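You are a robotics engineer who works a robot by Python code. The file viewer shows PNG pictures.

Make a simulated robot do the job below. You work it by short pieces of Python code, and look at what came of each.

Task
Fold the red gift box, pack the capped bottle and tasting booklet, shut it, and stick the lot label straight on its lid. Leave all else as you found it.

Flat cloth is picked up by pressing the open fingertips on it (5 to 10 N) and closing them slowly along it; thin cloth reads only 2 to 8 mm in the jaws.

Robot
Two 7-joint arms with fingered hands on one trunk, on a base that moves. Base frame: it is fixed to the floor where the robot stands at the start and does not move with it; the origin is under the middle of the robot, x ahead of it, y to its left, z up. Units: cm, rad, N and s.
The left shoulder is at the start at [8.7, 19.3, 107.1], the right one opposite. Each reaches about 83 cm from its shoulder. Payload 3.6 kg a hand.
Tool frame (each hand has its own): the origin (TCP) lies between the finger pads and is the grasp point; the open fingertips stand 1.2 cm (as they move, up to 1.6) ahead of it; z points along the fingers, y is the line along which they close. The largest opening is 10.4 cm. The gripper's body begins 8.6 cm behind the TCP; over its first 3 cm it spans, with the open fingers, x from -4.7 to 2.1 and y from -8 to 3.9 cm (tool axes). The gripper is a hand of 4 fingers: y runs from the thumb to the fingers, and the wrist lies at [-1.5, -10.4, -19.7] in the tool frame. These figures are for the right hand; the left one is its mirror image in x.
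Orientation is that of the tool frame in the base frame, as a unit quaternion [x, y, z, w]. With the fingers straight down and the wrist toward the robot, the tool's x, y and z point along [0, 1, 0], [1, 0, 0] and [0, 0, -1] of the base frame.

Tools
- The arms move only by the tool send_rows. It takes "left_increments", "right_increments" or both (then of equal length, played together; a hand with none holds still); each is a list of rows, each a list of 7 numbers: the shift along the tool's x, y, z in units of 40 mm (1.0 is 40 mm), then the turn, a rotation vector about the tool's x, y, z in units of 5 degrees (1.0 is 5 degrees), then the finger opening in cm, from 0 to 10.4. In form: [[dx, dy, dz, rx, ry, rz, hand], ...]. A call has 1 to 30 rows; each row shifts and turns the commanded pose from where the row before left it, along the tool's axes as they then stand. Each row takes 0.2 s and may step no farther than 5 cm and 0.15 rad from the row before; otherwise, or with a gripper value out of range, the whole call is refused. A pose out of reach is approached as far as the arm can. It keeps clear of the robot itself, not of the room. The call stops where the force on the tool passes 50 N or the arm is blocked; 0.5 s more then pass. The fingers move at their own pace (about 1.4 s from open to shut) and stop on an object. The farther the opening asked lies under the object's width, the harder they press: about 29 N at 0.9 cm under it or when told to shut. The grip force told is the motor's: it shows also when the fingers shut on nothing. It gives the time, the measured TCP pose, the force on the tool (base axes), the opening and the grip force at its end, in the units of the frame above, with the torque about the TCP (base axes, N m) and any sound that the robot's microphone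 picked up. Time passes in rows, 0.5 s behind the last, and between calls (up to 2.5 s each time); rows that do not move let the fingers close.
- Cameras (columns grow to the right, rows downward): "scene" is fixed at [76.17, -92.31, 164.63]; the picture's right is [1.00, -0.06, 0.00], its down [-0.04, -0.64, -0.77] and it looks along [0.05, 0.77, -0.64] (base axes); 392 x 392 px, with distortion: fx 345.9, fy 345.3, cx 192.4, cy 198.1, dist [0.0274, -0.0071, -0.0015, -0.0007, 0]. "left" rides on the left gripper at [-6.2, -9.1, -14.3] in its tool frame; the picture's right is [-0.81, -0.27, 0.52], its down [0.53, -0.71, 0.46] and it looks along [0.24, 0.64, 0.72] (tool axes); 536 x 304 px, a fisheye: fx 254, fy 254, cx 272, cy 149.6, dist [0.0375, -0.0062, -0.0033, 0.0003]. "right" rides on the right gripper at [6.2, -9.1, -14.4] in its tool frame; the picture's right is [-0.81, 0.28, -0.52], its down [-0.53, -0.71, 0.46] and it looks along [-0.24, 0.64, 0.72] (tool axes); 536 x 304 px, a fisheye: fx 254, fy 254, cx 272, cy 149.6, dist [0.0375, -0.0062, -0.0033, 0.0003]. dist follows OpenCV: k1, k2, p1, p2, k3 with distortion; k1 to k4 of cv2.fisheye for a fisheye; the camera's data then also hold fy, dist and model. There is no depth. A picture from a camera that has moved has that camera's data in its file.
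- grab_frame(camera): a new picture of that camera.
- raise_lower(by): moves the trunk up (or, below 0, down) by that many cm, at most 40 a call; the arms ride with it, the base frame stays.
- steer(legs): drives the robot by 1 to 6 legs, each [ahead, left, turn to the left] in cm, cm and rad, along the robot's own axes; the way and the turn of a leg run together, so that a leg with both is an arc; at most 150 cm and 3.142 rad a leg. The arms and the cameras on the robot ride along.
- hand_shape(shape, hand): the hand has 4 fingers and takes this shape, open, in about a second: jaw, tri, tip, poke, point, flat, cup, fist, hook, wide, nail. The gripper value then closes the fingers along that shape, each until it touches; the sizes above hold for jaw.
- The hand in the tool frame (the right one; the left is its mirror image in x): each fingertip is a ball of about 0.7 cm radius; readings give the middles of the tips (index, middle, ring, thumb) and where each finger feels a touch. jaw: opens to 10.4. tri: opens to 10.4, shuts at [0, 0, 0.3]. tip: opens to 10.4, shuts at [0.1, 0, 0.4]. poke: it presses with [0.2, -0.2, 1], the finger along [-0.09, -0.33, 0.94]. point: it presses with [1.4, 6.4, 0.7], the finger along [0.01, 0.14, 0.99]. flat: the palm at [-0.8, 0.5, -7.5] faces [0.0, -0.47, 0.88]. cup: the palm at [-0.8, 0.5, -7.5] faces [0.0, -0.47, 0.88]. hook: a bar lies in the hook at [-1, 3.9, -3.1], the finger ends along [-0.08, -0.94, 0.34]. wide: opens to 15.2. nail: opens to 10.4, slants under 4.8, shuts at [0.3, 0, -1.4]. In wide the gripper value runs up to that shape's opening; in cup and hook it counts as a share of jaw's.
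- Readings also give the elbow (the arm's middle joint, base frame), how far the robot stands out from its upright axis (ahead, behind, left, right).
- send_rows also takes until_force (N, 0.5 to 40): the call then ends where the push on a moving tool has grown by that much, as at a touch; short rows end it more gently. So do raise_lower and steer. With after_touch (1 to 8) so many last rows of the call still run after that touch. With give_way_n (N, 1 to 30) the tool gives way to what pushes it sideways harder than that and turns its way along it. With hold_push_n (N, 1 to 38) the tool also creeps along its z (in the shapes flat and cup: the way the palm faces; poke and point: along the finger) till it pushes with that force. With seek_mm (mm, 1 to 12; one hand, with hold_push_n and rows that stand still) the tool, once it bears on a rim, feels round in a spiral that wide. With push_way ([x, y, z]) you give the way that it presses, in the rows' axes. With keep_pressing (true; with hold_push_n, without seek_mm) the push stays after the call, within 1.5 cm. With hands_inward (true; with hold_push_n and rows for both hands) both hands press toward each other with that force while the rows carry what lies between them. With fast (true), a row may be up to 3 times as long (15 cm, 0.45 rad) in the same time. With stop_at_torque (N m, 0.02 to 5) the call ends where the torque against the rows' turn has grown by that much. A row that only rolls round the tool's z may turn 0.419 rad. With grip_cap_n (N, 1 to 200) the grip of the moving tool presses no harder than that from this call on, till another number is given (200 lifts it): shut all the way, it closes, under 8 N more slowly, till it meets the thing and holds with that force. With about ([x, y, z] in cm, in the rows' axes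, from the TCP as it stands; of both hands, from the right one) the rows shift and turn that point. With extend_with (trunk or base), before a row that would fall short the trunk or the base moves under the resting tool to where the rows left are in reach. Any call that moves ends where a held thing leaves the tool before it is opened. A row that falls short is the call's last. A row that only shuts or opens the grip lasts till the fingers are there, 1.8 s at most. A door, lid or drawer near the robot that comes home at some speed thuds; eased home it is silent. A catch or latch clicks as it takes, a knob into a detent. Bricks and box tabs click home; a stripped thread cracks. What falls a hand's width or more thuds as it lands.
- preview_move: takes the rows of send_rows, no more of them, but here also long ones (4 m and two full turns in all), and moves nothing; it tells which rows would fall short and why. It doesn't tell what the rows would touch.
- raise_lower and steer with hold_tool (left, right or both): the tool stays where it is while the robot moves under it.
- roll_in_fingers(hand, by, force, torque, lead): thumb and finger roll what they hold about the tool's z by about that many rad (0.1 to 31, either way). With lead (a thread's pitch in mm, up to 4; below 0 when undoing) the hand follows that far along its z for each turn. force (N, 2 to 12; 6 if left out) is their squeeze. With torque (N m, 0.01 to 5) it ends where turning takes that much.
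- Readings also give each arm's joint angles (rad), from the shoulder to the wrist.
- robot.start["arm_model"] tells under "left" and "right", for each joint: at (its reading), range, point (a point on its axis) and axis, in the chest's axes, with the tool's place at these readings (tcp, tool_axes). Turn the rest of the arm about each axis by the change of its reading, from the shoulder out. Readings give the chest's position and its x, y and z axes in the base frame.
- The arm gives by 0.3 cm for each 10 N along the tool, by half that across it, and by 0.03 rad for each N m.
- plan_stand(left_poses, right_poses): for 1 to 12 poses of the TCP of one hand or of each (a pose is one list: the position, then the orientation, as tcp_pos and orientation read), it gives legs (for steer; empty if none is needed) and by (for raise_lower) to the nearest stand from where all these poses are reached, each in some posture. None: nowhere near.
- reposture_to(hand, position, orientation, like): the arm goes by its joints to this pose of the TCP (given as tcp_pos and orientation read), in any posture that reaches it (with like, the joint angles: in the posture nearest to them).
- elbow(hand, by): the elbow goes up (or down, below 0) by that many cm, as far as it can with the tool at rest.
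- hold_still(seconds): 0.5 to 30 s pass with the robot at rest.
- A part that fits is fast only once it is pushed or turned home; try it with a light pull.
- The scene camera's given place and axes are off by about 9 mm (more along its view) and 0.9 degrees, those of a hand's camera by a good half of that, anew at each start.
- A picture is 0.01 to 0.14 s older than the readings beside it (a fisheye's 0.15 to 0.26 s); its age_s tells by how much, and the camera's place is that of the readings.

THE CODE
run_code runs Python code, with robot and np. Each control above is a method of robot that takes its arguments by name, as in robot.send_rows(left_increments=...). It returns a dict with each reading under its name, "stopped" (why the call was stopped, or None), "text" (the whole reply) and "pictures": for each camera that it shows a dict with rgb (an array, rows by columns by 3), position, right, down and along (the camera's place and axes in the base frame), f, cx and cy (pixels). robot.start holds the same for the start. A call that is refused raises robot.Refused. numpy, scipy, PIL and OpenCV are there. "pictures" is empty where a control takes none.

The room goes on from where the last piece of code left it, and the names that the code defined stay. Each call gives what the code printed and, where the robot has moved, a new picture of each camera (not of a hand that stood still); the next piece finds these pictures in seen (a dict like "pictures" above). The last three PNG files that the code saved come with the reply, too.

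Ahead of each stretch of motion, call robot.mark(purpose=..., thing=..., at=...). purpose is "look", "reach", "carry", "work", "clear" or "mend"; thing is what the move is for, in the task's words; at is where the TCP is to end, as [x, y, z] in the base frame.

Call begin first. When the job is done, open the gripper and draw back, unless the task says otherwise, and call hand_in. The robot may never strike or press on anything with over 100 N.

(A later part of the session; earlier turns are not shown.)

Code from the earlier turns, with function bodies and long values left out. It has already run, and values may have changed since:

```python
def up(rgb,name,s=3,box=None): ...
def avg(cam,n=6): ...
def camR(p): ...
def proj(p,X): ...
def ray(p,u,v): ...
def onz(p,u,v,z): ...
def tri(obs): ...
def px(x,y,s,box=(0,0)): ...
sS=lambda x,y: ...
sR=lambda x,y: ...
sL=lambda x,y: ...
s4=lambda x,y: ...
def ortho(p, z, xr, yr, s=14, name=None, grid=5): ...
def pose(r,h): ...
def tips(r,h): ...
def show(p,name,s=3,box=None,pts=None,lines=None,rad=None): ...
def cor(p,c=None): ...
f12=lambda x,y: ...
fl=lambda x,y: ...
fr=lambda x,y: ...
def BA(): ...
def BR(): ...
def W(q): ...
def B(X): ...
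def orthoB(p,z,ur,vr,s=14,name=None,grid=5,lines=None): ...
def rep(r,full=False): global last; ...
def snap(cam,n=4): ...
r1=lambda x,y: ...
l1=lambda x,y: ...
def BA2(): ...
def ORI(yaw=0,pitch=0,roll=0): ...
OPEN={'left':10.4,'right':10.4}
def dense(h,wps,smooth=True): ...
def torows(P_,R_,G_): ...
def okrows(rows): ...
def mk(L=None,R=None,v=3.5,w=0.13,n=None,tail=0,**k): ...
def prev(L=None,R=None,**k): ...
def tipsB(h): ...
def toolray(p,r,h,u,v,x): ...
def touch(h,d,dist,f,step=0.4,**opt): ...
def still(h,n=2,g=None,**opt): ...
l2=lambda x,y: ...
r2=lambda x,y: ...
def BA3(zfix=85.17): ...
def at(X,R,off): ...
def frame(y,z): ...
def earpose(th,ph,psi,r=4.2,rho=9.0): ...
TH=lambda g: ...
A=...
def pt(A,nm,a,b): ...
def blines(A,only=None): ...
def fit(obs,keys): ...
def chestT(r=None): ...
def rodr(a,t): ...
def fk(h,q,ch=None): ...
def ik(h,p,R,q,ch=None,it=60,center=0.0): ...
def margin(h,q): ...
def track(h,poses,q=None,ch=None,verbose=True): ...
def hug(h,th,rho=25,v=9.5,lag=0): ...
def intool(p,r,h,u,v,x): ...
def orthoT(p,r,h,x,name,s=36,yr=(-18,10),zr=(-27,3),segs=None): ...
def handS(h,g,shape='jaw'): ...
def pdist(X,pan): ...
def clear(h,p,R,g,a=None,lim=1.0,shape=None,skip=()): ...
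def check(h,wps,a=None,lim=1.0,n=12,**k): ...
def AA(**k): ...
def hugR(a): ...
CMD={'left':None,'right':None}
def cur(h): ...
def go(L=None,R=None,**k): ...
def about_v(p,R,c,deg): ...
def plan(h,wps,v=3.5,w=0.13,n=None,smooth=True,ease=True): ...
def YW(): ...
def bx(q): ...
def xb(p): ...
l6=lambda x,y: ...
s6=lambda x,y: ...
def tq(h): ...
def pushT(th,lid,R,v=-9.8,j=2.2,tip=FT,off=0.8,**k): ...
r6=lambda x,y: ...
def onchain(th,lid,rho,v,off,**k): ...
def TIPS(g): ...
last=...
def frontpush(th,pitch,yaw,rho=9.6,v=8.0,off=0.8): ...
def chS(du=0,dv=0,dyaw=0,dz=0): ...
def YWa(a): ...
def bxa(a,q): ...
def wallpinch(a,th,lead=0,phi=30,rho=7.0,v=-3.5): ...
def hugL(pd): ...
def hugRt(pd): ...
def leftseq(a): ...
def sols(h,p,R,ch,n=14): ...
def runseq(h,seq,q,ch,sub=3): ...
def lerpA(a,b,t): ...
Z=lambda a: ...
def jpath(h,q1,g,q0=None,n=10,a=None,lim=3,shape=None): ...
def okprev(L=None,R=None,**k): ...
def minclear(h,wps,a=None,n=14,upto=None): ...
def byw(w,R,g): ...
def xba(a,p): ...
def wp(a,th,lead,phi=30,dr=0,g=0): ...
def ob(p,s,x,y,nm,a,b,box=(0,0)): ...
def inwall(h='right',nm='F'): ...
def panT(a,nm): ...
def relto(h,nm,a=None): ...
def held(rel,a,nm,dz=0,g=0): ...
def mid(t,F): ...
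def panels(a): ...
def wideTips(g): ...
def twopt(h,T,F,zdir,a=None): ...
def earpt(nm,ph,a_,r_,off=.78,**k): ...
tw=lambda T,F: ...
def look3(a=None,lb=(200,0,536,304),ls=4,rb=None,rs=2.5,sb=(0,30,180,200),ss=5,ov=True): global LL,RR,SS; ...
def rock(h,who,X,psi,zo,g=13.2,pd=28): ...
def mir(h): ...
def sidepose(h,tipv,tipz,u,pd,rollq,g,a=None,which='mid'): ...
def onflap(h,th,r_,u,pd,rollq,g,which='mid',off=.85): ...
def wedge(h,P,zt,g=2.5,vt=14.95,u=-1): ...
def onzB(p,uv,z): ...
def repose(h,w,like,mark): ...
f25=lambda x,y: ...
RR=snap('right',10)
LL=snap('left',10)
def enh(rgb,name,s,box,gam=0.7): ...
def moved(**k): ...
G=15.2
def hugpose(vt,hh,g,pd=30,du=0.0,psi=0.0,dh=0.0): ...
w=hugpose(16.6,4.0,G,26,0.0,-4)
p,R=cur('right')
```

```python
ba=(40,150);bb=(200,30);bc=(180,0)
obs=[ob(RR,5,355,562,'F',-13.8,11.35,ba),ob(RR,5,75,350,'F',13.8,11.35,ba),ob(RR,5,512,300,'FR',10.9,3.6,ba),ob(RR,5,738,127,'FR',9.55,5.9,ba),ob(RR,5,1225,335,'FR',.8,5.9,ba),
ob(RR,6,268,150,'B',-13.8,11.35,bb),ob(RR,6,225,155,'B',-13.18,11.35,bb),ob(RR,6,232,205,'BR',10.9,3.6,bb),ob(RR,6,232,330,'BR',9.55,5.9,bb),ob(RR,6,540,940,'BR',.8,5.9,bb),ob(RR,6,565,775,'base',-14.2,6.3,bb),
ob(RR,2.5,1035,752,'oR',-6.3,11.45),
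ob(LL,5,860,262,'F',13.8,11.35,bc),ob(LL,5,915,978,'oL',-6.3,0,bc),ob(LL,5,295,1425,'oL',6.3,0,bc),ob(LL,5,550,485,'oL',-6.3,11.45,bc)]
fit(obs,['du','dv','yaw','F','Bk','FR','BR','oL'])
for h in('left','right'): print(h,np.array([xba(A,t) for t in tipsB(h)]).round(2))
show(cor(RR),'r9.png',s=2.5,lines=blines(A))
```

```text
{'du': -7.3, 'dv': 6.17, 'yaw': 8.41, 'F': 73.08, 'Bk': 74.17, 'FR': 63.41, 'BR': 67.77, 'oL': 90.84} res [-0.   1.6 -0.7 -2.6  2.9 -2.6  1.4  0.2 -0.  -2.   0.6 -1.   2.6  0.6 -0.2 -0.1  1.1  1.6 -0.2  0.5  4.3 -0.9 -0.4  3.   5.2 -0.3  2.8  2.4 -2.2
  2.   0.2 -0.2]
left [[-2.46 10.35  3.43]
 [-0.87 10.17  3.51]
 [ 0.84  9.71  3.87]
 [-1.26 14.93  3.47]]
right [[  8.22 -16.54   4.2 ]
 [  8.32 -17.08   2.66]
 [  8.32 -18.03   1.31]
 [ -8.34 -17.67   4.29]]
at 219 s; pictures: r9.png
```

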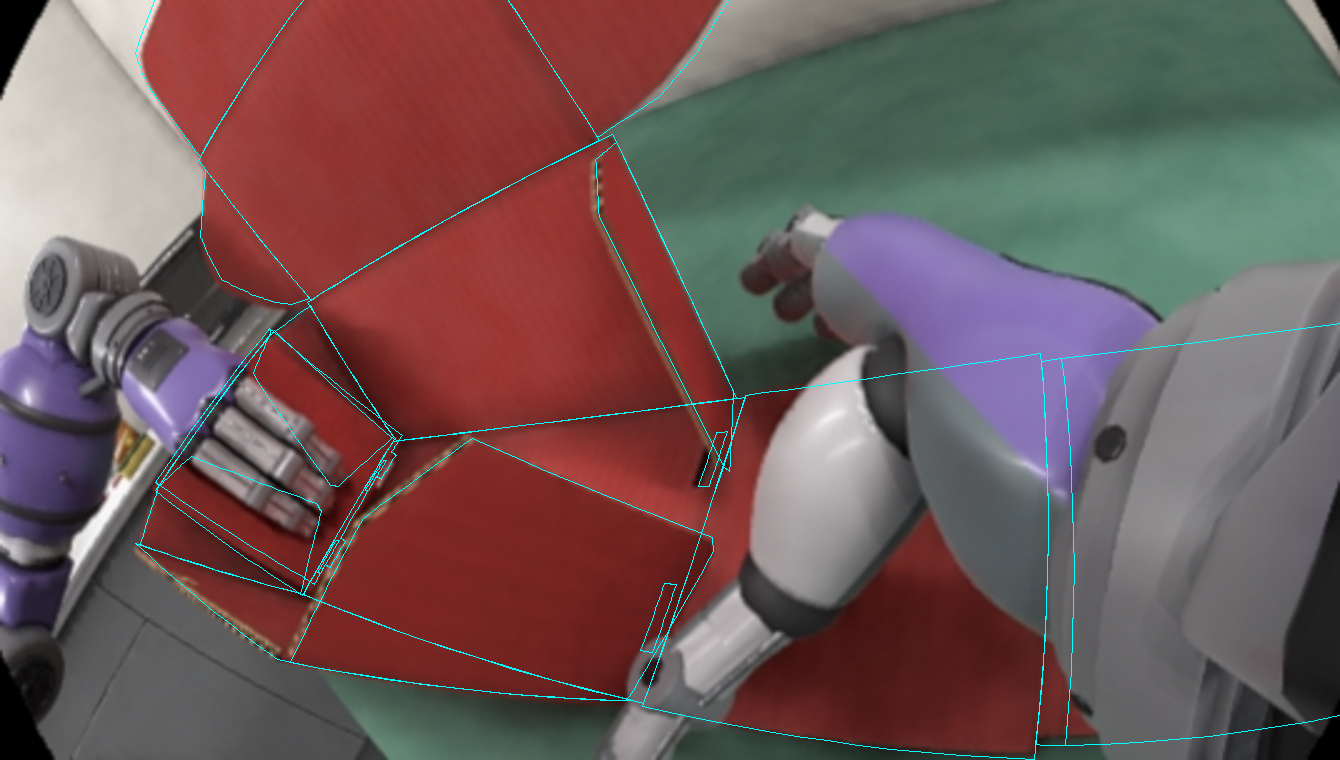

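```python
for dh,hh in((0,3.7),(1.5,3.0),(2.2,2.7)):
  for psi in(-5,-2,0):
    for vt in(13.0,13.6):
        best=None
        for du in np.arange(-.6,.61,.1):
            p,R,g=hugpose(vt,hh,G,28,du,psi,dh); c=clear('right',p,R,g,A,3,skip=('FR','BR'))
            w={k:v for k,v in c.items() if k[:2] in('F:','B:')}; m=min(w.values())
            if best is None or m>best[0]: best=(m,round(du,1),{k:v for k,v in c.items() if v<.5})
        print(dh,psi,vt,best)
```

```text
0 -5 13.0 (-0.2, np.float64(0.5), {'F:thumbtip': -0.1, 'B:indextip': -0.2, 'table:ringtip': 0.2})
0 -5 13.6 (0.2, np.float64(0.6), {'F:thumbtip': 0.4, 'B:indextip': 0.2, 'table:ringtip': 0.2})
0 -2 13.0 (-0.4, np.float64(0.1), {'F:thumbtip': -0.3, 'B:indextip': -0.4, 'table:ringtip': 0.2})
0 -2 13.6 (-0.1, np.float64(0.3), {'F:thumbtip': -0.1, 'B:indextip': -0.1, 'table:ringtip': 0.2})
0 0 13.0 (-0.4, np.float64(0.5), {'F:thumbtip': -0.4, 'B:indextip': -0.4, 'table:ringtip': 0.2})
0 0 13.6 (-0.2, np.float64(0.2), {'F:thumbtip': -0.2, 'B:indextip': -0.2, 'table:ringtip': 0.2})
1.5 -5 13.0 (-0.2, np.float64(0.6), {'F:thumbtip': 0.1, 'B:indextip': -0.2, 'table:ringtip': 0.2})
1.5 -5 13.6 (0.2, np.float64(0.6), {'B:indextip': 0.2, 'table:ringtip': 0.2})
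1.5 -2 13.0 (-0.3, np.float64(0.2), {'F:thumbtip': -0.2, 'B:indextip': -0.3, 'table:ringtip': 0.2})
1.5 -2 13.6 (-0.0, np.float64(0.4), {'F:thumbtip': 0.1, 'B:indextip': -0.0, 'table:ringtip': 0.2})
1.5 0 13.0 (-0.4, np.float64(0.1), {'F:thumbtip': -0.4, 'F:thumb': -0.0, 'B:indextip': -0.4, 'table:ringtip': 0.2})
1.5 0 13.6 (-0.2, np.float64(0.2), {'F:thumbtip': -0.2, 'B:indextip': -0.2, 'table:ringtip': 0.2})
2.2 -5 13.0 (-0.2, np.float64(0.6), {'F:thumbtip': 0.1, 'B:indextip': -0.2, 'table:ringtip': 0.3})
2.2 -5 13.6 (0.2, np.float64(0.6), {'B:indextip': 0.2, 'table:ringtip': 0.3})
2.2 -2 13.0 (-0.3, np.float64(0.2), {'F:thumbtip': -0.2, 'B:indextip': -0.3, 'table:ringtip': 0.3})
2.2 -2 13.6 (0.1, np.float64(0.6), {'F:thumbtip': 0.1, 'B:indextip': 0.1, 'table:ringtip': 0.3})
2.2 0 13.0 (-0.4, np.float64(0.1), {'F:thumbtip': -0.3, 'F:thumb': -0.1, 'B:indextip': -0.4, 'table:ringtip': 0.3})
2.2 0 13.6 (-0.1, np.float64(0.3), {'F:thumbtip': -0.1, 'B:indextip': -0.1, 'table:ringtip': 0.3})
at 219 s; pictures: none, as the robot has not moved
```

```python
w1=hugpose(15.3,3.05,G,28,0.12,-1,1.5); w2=hugpose(13.1,3.0,G,28,0.12,-1,1.5)
print(clear('right',*w1,A,1),clear('right',*w2,A,1))
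print(okprev(R=[w1,w2]) if 'okprev' in globals() else '')
r=go(R=[(*w1,3),(*w2,6)],v=1.0,ease=False,mark=('reach','red gift box (right corners of the long walls)','R'),until_force=5)
print(r['right_touch'] if 'right_touch' in r else None)
for h in('left','right'): print(h,np.array([xba(A,t) for t in tipsB(h)]).round(2))
look3(A,lb=None,ls=2.5)
```

```text
{'B:indextip': 0.9, 'BR:indextip': 0.9, 'table:ringtip': 0.3} {'F:thumbtip': -0.3, 'F:thumb': 0.3, 'FR:thumbtip': -0.3, 'FR:thumb': -0.1, 'B:indextip': -0.4, 'B:middletip': 0.7, 'BR:indextip': -0.4, 'BR:index': 0.7, 'BR:middletip': 0.7, 'table:ringtip': 0.2}
(True, 3, 'every row is in reach')
t 221.4 stopped: None
left B [-10.71  18.37  89.08] z [-0.01 -0.   -1.  ] y [ 0. -1.  0.] F [-0.03  2.77  0.7 ] w 3.26 g 0.4 q [1.78, 0.555, -0.693, 1.1, 1.566, -1.721, -1.112]
right B [-5.26 -6.03 87.18] z [-0.11  0.88 -0.46] y [0.99 0.15 0.06] F [ 0.07 -4.56  1.2 ] w 15.18 g 0.1 q [1.426, 0.525, -0.639, 1.269, 1.688, -0.845, 0.297]
  | left_touch: [[-0.73, 1.73, 0.55], -, -, [-0.69, -1.75, -7.39]]
  | right_touch: [-, -, -, [0.21, -6.99, -1.79]]
  | right joints allow a turn about the tool's z of: [1.745, -0.873]
  | stops so far: 1, the hardest at 55 N
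[None, None, None, [0.21, -6.99, -1.79]]
left [[-2.5  10.37  3.56]
 [-0.8  10.12  3.56]
 [ 0.79  9.73  4.01]
 [-1.2  15.11  3.65]]
right [[  8.32 -13.39   3.67]
 [  8.54 -13.98   2.16]
 [  8.62 -14.95   0.83]
 [ -8.21 -13.88   2.22]]
at 221 s; pictures: scene, right, r9.png, l9.png, s9.png
```

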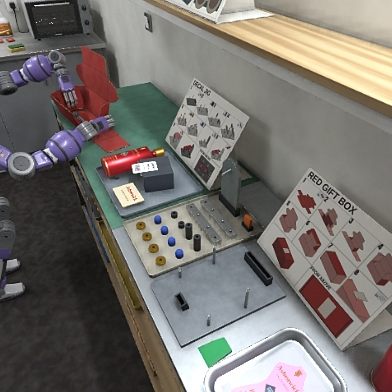

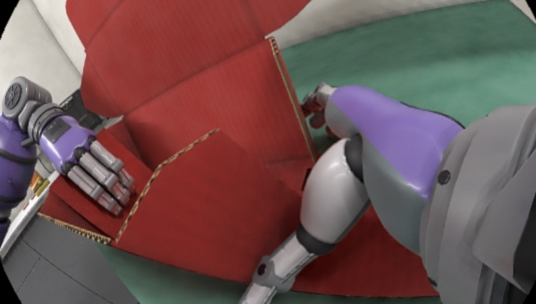

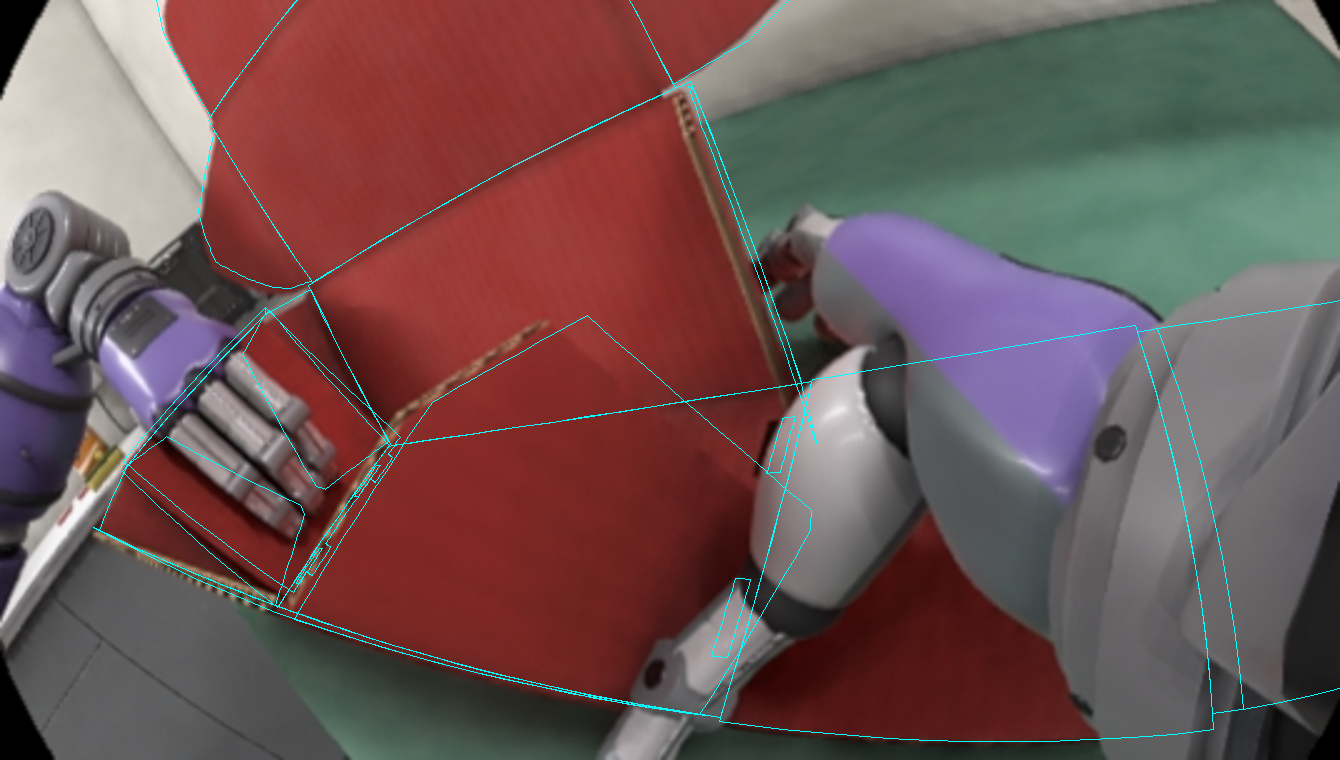

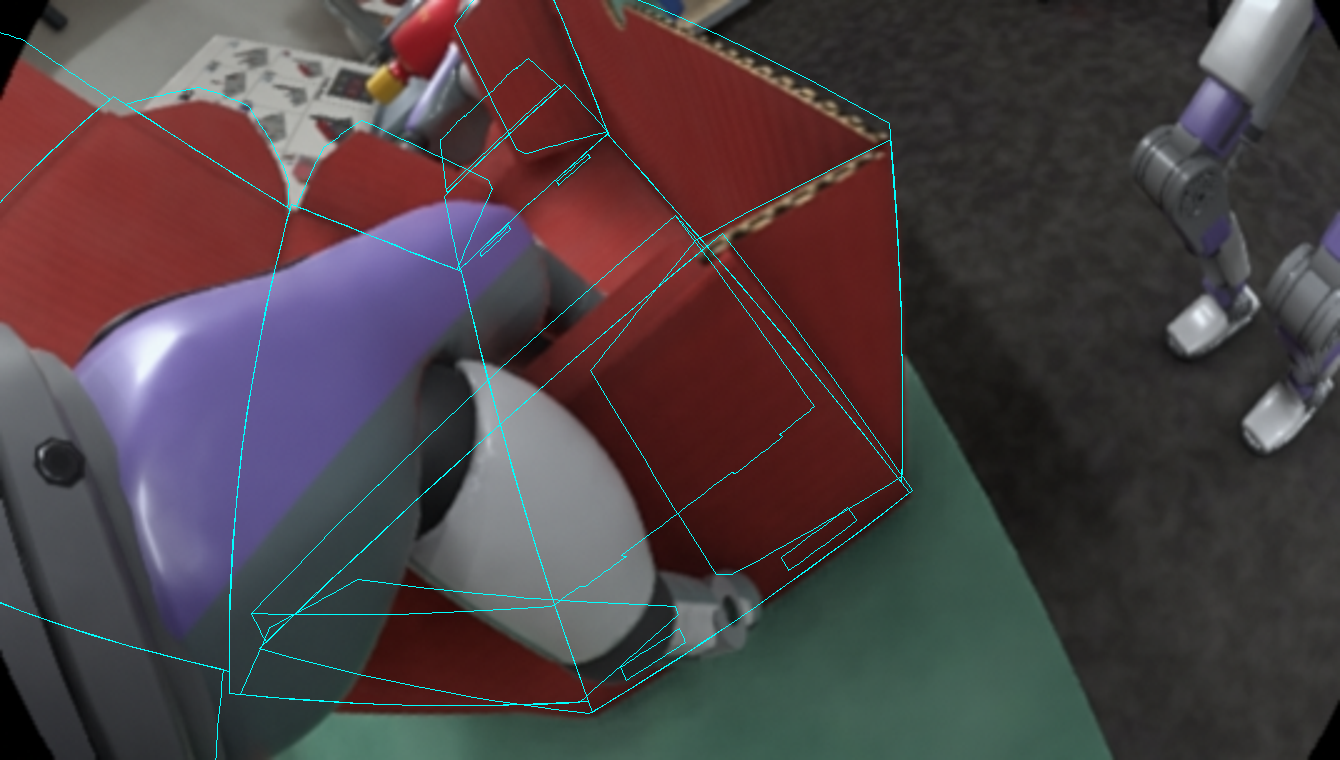

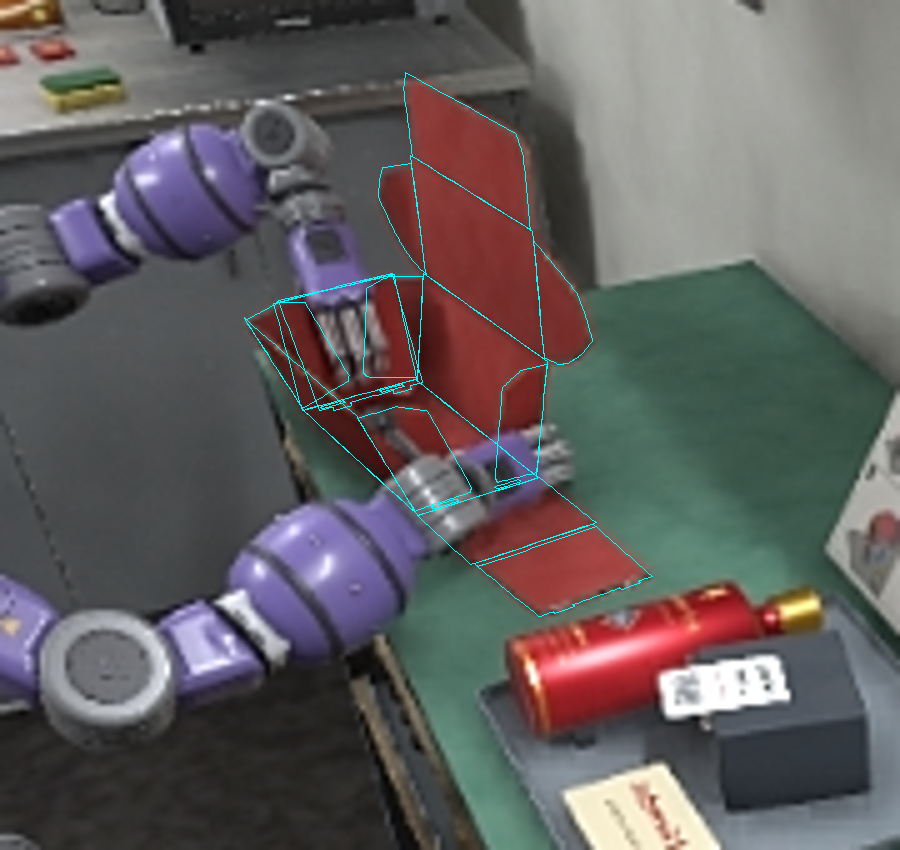

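```python
wl=wedge('left',10,3.65,g=5.5,vt=15.13,u=-1.2)
a2=AA(dv=A['dv']+.25,sL=45,iL=103)
print(clear('left',*wl,a2,.6))
wr=rock('right','T',(-7.95,-13.8,2.2),-3.2,3.7,14.4,28)
print(wr[0]-cur('right')[0],(wr[1]*cur('right')[1].inv()).as_rotvec(degrees=True))
r=go(L=[(*wl,5)],R=[(*wr,5)],tail=1,mark=('work','red gift box (squeeze the long walls upright)','R'),grip_cap_n=12)
for h in('left','right'): print(h,np.array([xba(A,t) for t in tipsB(h)]).round(2))
look3(A,lb=None,ls=2.5)
```

```text
{'FL:thumbtip': 0.3, 'oL:thumbtip': 0.0, 'oL:thumb': 0.3, 'sL:thumb': 0.3, 'sL:palm': 0.4, 'iL:indextip': 0.2, 'iL:middletip': 0.2, 'iL:palm': 0.4, 'iL:ringtip': 0.4}
[-0.27 -0.15  0.13] [ 0.05 -0.17  2.14]
t 223.6 stopped: None
left B [-10.16  17.69  89.61] z [ 0.03 -0.17 -0.99] y [ 0.15 -0.97  0.17] F [-1.7   5.33  0.2 ] w 5.55 g 6.7 q [1.681, 0.6, -0.585, 1.183, 1.627, -1.592, -1.011]
right B [-5.27 -6.04 87.32] z [-0.13  0.88 -0.46] y [0.98 0.18 0.06] F [ 0.46 -4.19  0.4 ] w 14.54 g 6.9 q [1.428, 0.517, -0.625, 1.246, 1.721, -0.876, 0.246]
  | left_touch: [[-0.66, 2.62, 0.6], -, -, [0.01, -3.18, 0.43]]
  | right_touch: [[0.92, 7.34, -1.92], -, -, [0.2, -7.17, -1.02]]
  | left joints allow a turn about the tool's z of: [0.698, -3.84]
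  | right joints allow a turn about the tool's z of: [1.745, -0.873]
  | stops so far: 1, the hardest at 55 N
left [[-1.7   8.63  4.6 ]
 [-0.01  8.31  4.65]
 [ 1.67  8.73  4.96]
 [-1.11 15.47  3.49]]
right [[  8.01 -12.88   3.74]
 [  8.17 -13.53   2.08]
 [  7.87 -14.24   0.63]
 [ -7.55 -13.59   2.05]]
at 224 s; pictures: scene, right, left, r9.png, l9.png, s9.png
```

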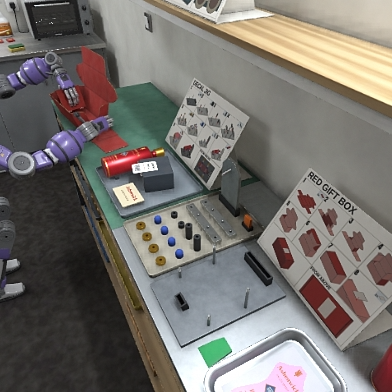

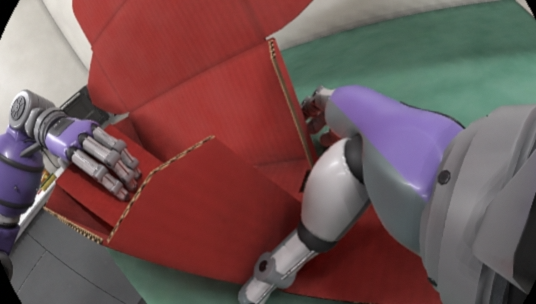

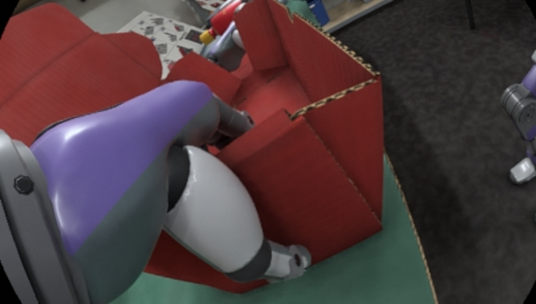

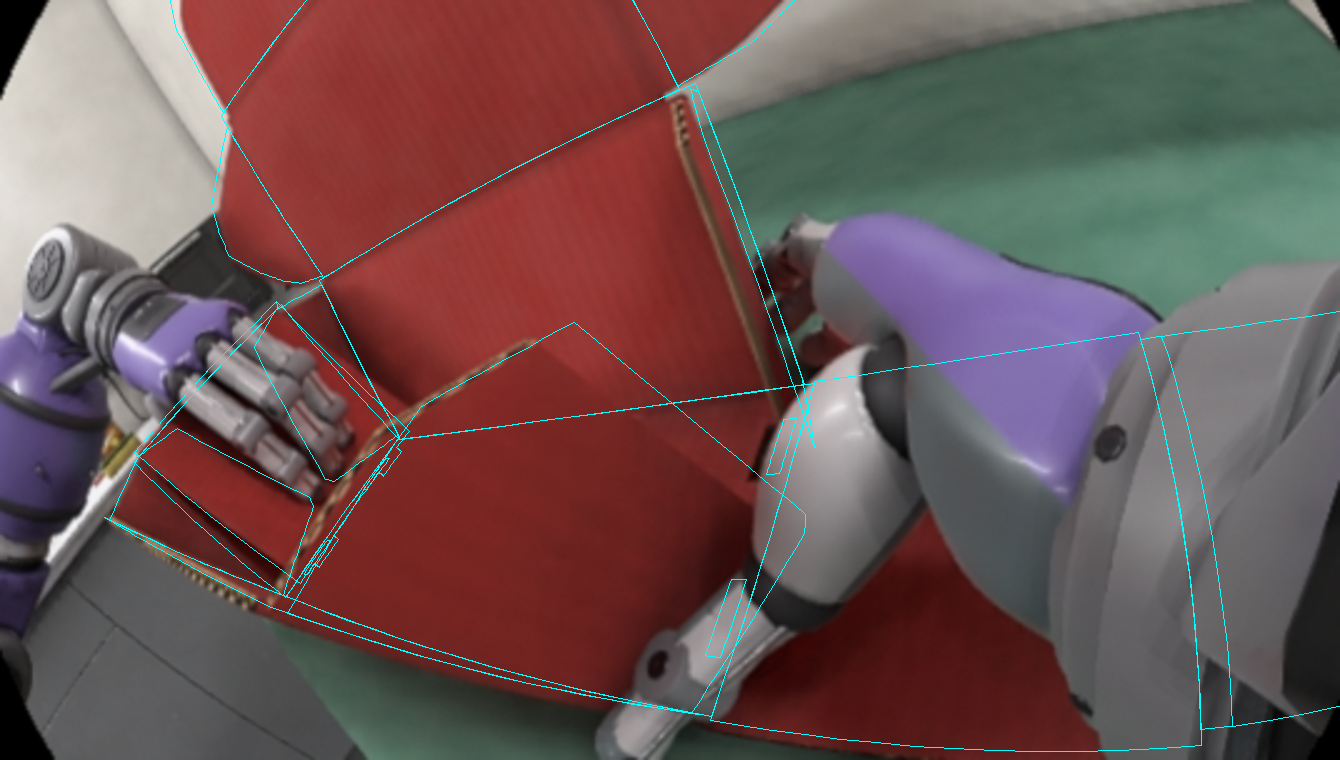

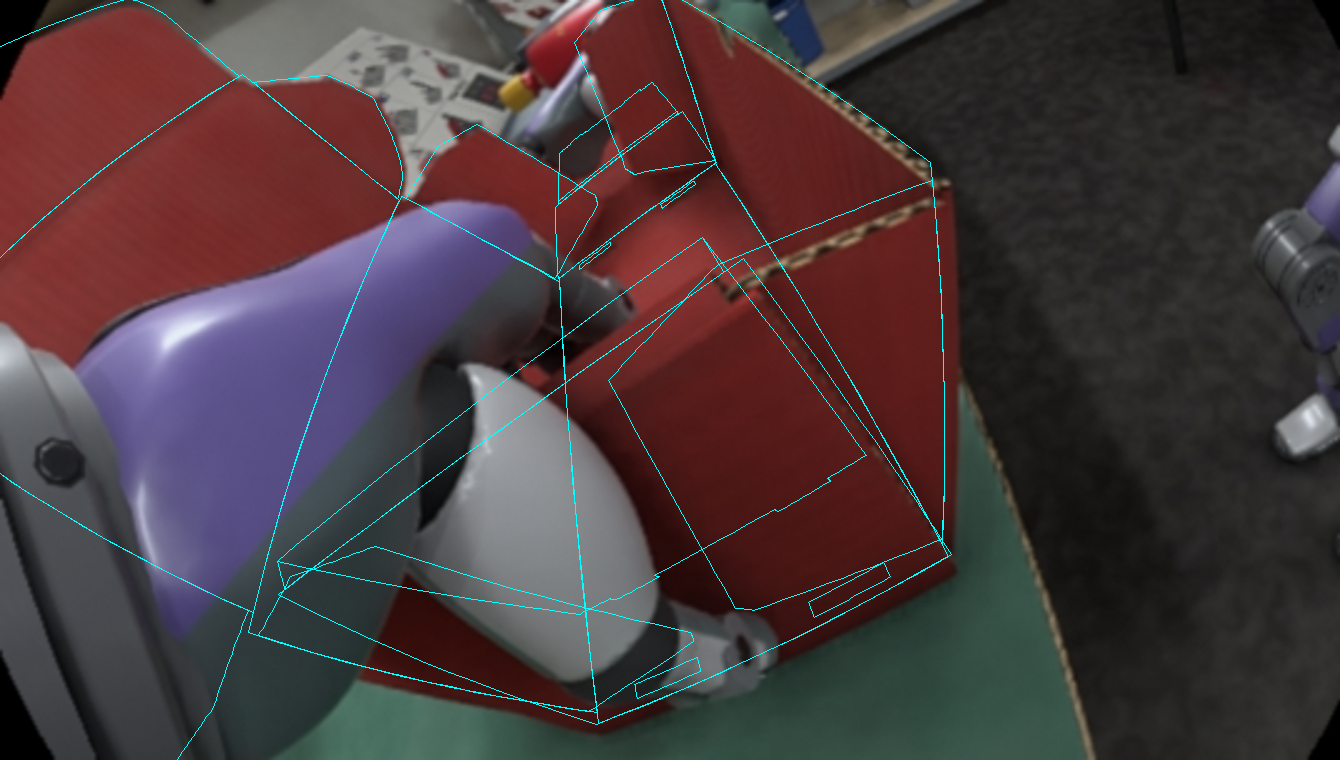

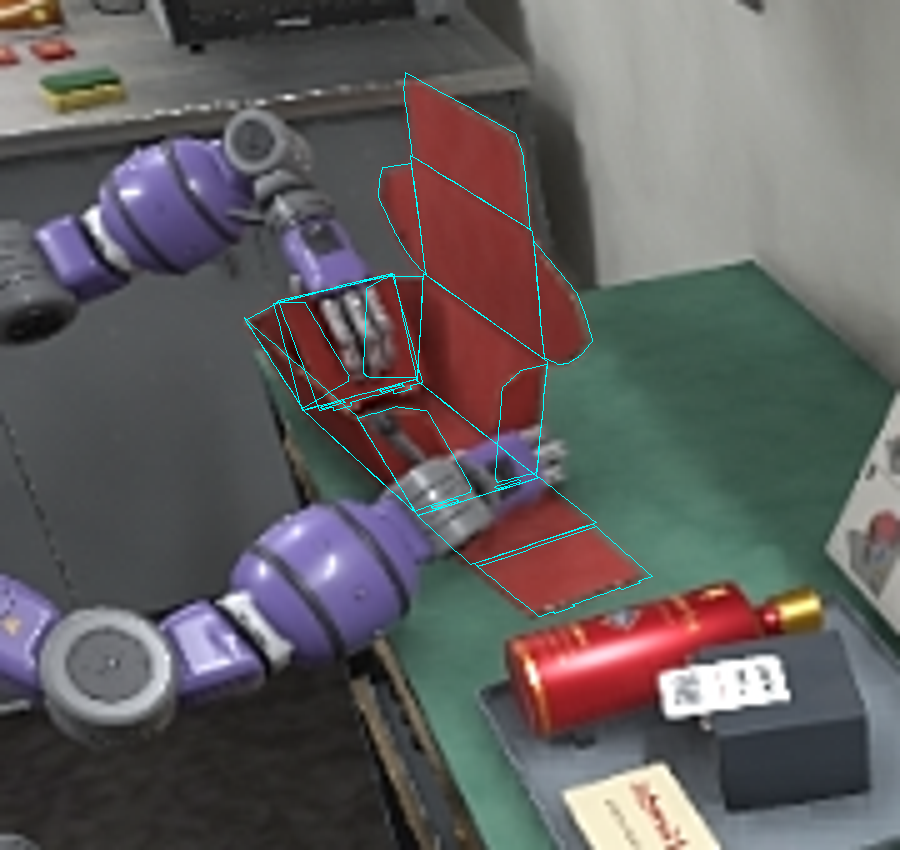

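```python
print(last['right_fingertips'])
p,R=cur('right')
r=go(R=[(p+YWa(A).apply([0,.1,0]),R,13.3,5)],tail=3,ease=False,grip_cap_n=14)
print(last['right_fingertips'])
for h in('left','right'): print(h,np.array([xba(A,t) for t in tipsB(h)]).round(2))
look3(A,lb=None,ls=2.5)
```

```text
[[0.63, 7.85, -1.19], [-1.15, 7.88, -1.01], [-2.74, 7.47, -0.98], [-0.08, -7.8, -1.01]]
t 225.9 stopped: None
left B [-10.15  17.74  89.6 ] z [ 0.03 -0.17 -0.99] y [ 0.15 -0.97  0.17] F [-2.01  5.14 -0.4 ] w 5.38 g 3.3 q [1.681, 0.6, -0.585, 1.183, 1.625, -1.593, -1.011]
right B [-5.27 -6.03 87.36] z [-0.13  0.88 -0.46] y [0.98 0.18 0.06] F [ 1.41 -4.3  -0.2 ] w 14.36 g 7.3 q [1.426, 0.518, -0.625, 1.25, 1.719, -0.873, 0.25]
  | left_mean force: [-2.73, 3.24, 0.72]
  | left_touch: [[-0.6, 2.46, 0.57], -, -, [0.0, -3.1, 0.44]]
  | right_mean force: [3.0, -3.43, -0.09]
  | right_touch: [[0.84, 7.07, -1.73], -, -, [0.1, -7.21, -0.9]]
  | right joints allow a turn about the tool's z of: [1.745, -0.873]
  | stops so far: 1, the hardest at 55 N
[[0.53, 7.65, -1.0], [-1.08, 7.56, -0.77], [-2.77, 7.35, -0.89], [-0.12, -7.75, -1.11]]
left [[-1.65  8.75  4.58]
 [ 0.    8.5   4.58]
 [ 1.65  8.98  4.99]
 [-1.1  15.52  3.49]]
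right [[  7.81 -12.77   3.6 ]
 [  7.84 -13.3    2.06]
 [  7.75 -14.19   0.61]
 [ -7.5  -13.66   2.1 ]]
at 226 s; pictures: scene, r9.png, l9.png, s9.png
```

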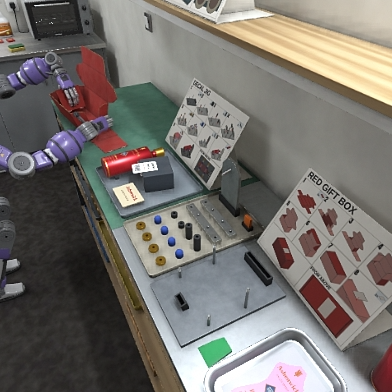

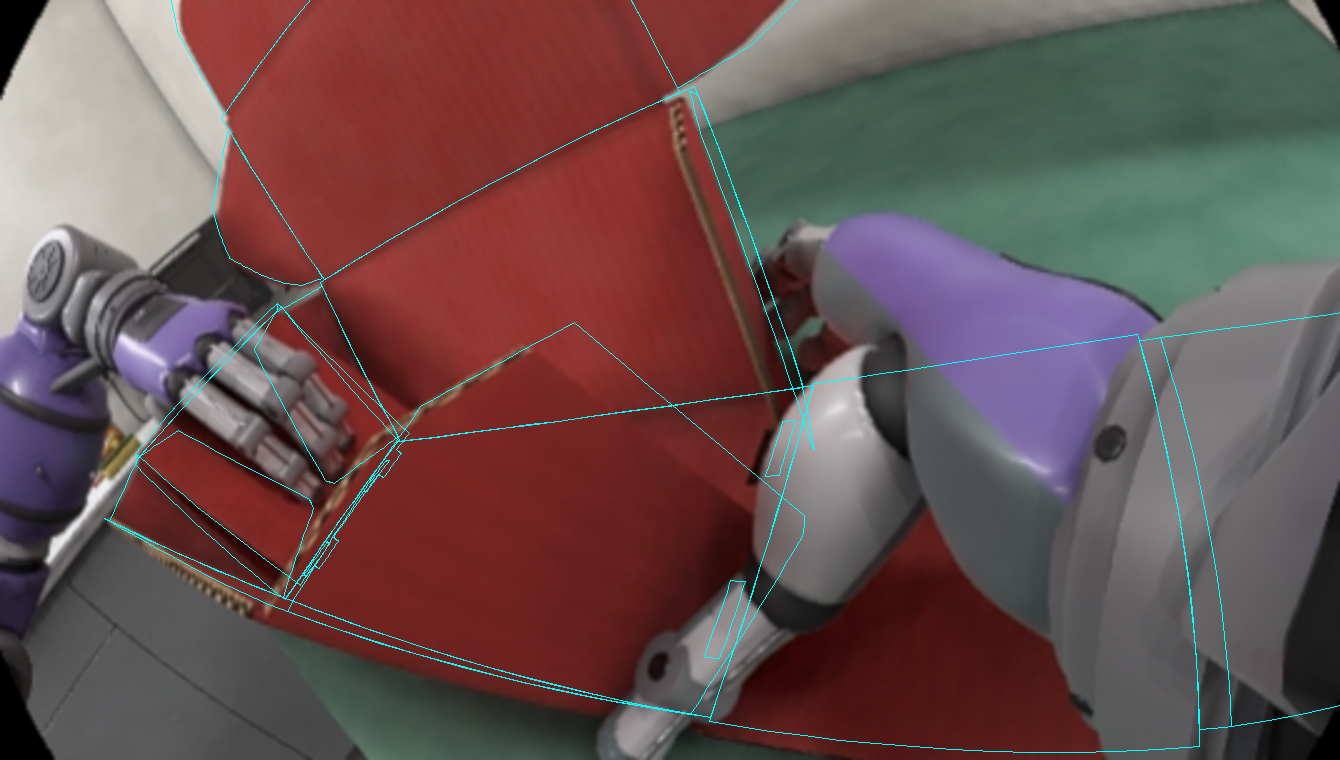

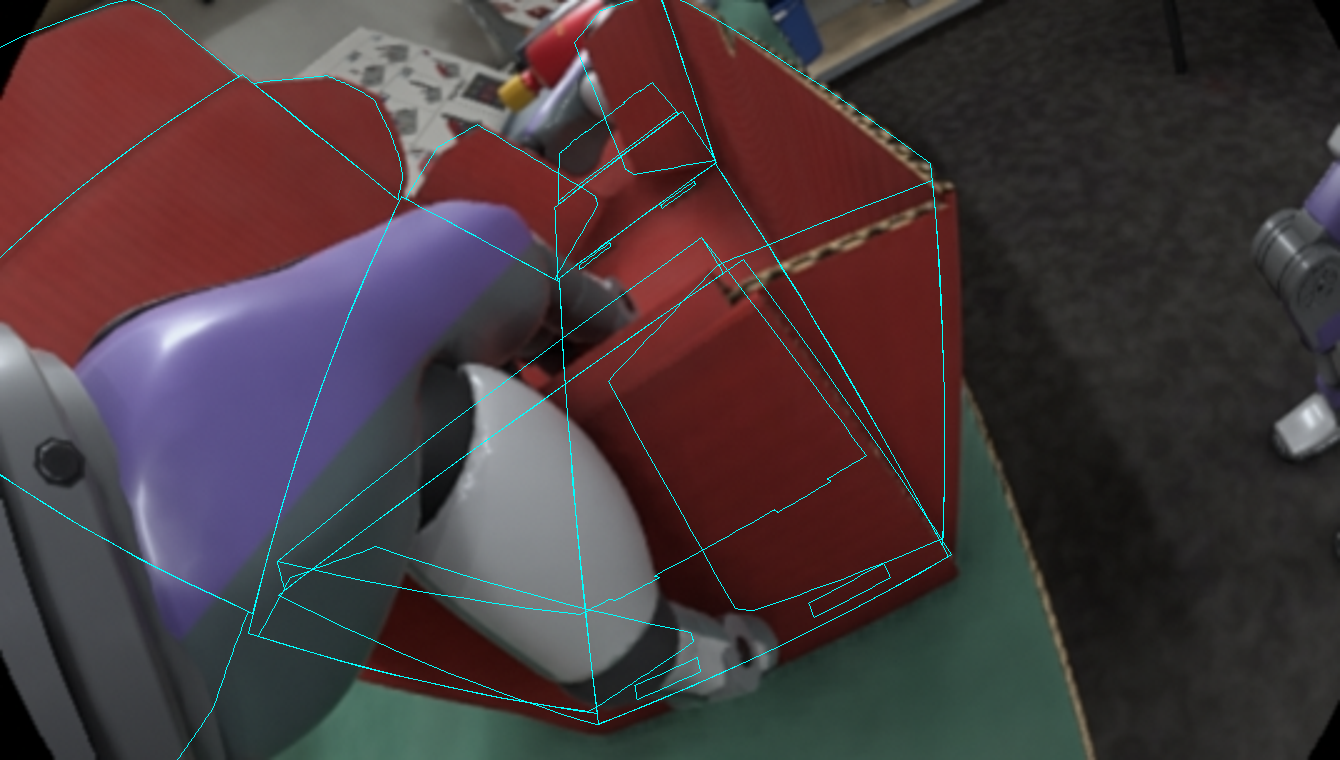

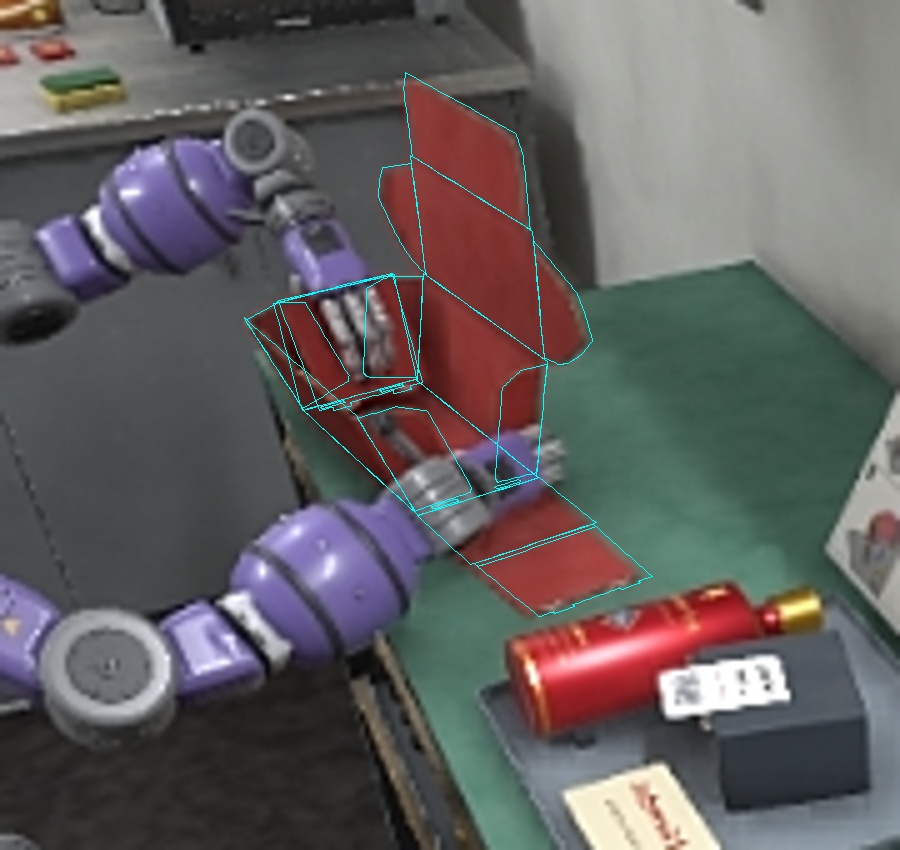

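```python
p,R=cur('left'); print(xba(A,p+R.apply(wideTips(5.5)[3])))
wl=wedge('left',16,3.65,g=7.6,vt=15.2,u=-1.15)
p,R=cur('right')
r=go(L=[(*wl,4)],R=[(p,R,12.9,4)],tail=4,grip_cap_n=20)
print(last['right_fingertips'],last['left_fingertips'])
for h in('left','right'): print(h,np.array([xba(A,t) for t in tipsB(h)]).round(2))
look3(AA(dv=A['dv']+.45),lb=None,ls=2.5)
```

```text
[-1.13 15.22  3.48]
t 228.5 stopped: None
left B [-9.99 16.88 90.45] z [ 0.05 -0.27 -0.96] y [ 0.15 -0.95  0.27] F [-0.07  2.68 -0.4 ] w 7.68 g 1.4 q [1.648, 0.595, -0.531, 1.183, 1.682, -1.562, -1.028]
right B [-5.51 -6.   87.26] z [-0.13  0.88 -0.46] y [0.98 0.18 0.06] F [ 1.51 -3.14  0.1 ] w 14.35 g 7.0 q [1.428, 0.518, -0.625, 1.248, 1.719, -0.876, 0.25]
  | left_mean force: [-2.44, 3.01, 0.21]
  | left_touch: [-, -, -, [-0.07, -4.33, 0.5]]
  | right_mean force: [2.38, -2.89, 0.12]
  | right_touch: [[0.82, 7.02, -1.86], -, -, [0.14, -7.28, -0.79]]
  | left joints allow a turn about the tool's z of: [0.698, -3.84]
  | right joints allow a turn about the tool's z of: [1.745, -0.873]
  | stops so far: 1, the hardest at 55 N
[[0.54, 7.64, -1.08], [-1.08, 7.56, -0.77], [-2.77, 7.35, -0.89], [-0.06, -7.78, -1.1]] [[-0.64, 4.15, 0.33], [1.1, 4.29, 0.4], [2.78, 3.96, -0.03], [0.0, -4.98, 0.37]]
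left [[-1.7   6.9   6.1 ]
 [ 0.04  6.76  6.08]
 [ 1.71  7.21  6.4 ]
 [-1.14 15.67  3.56]]
right [[  7.57 -12.74   3.55]
 [  7.61 -13.21   1.96]
 [  7.52 -14.1    0.51]
 [ -7.76 -13.58   2.05]]
at 229 s; pictures: scene, left, r9.png, l9.png, s9.png
```

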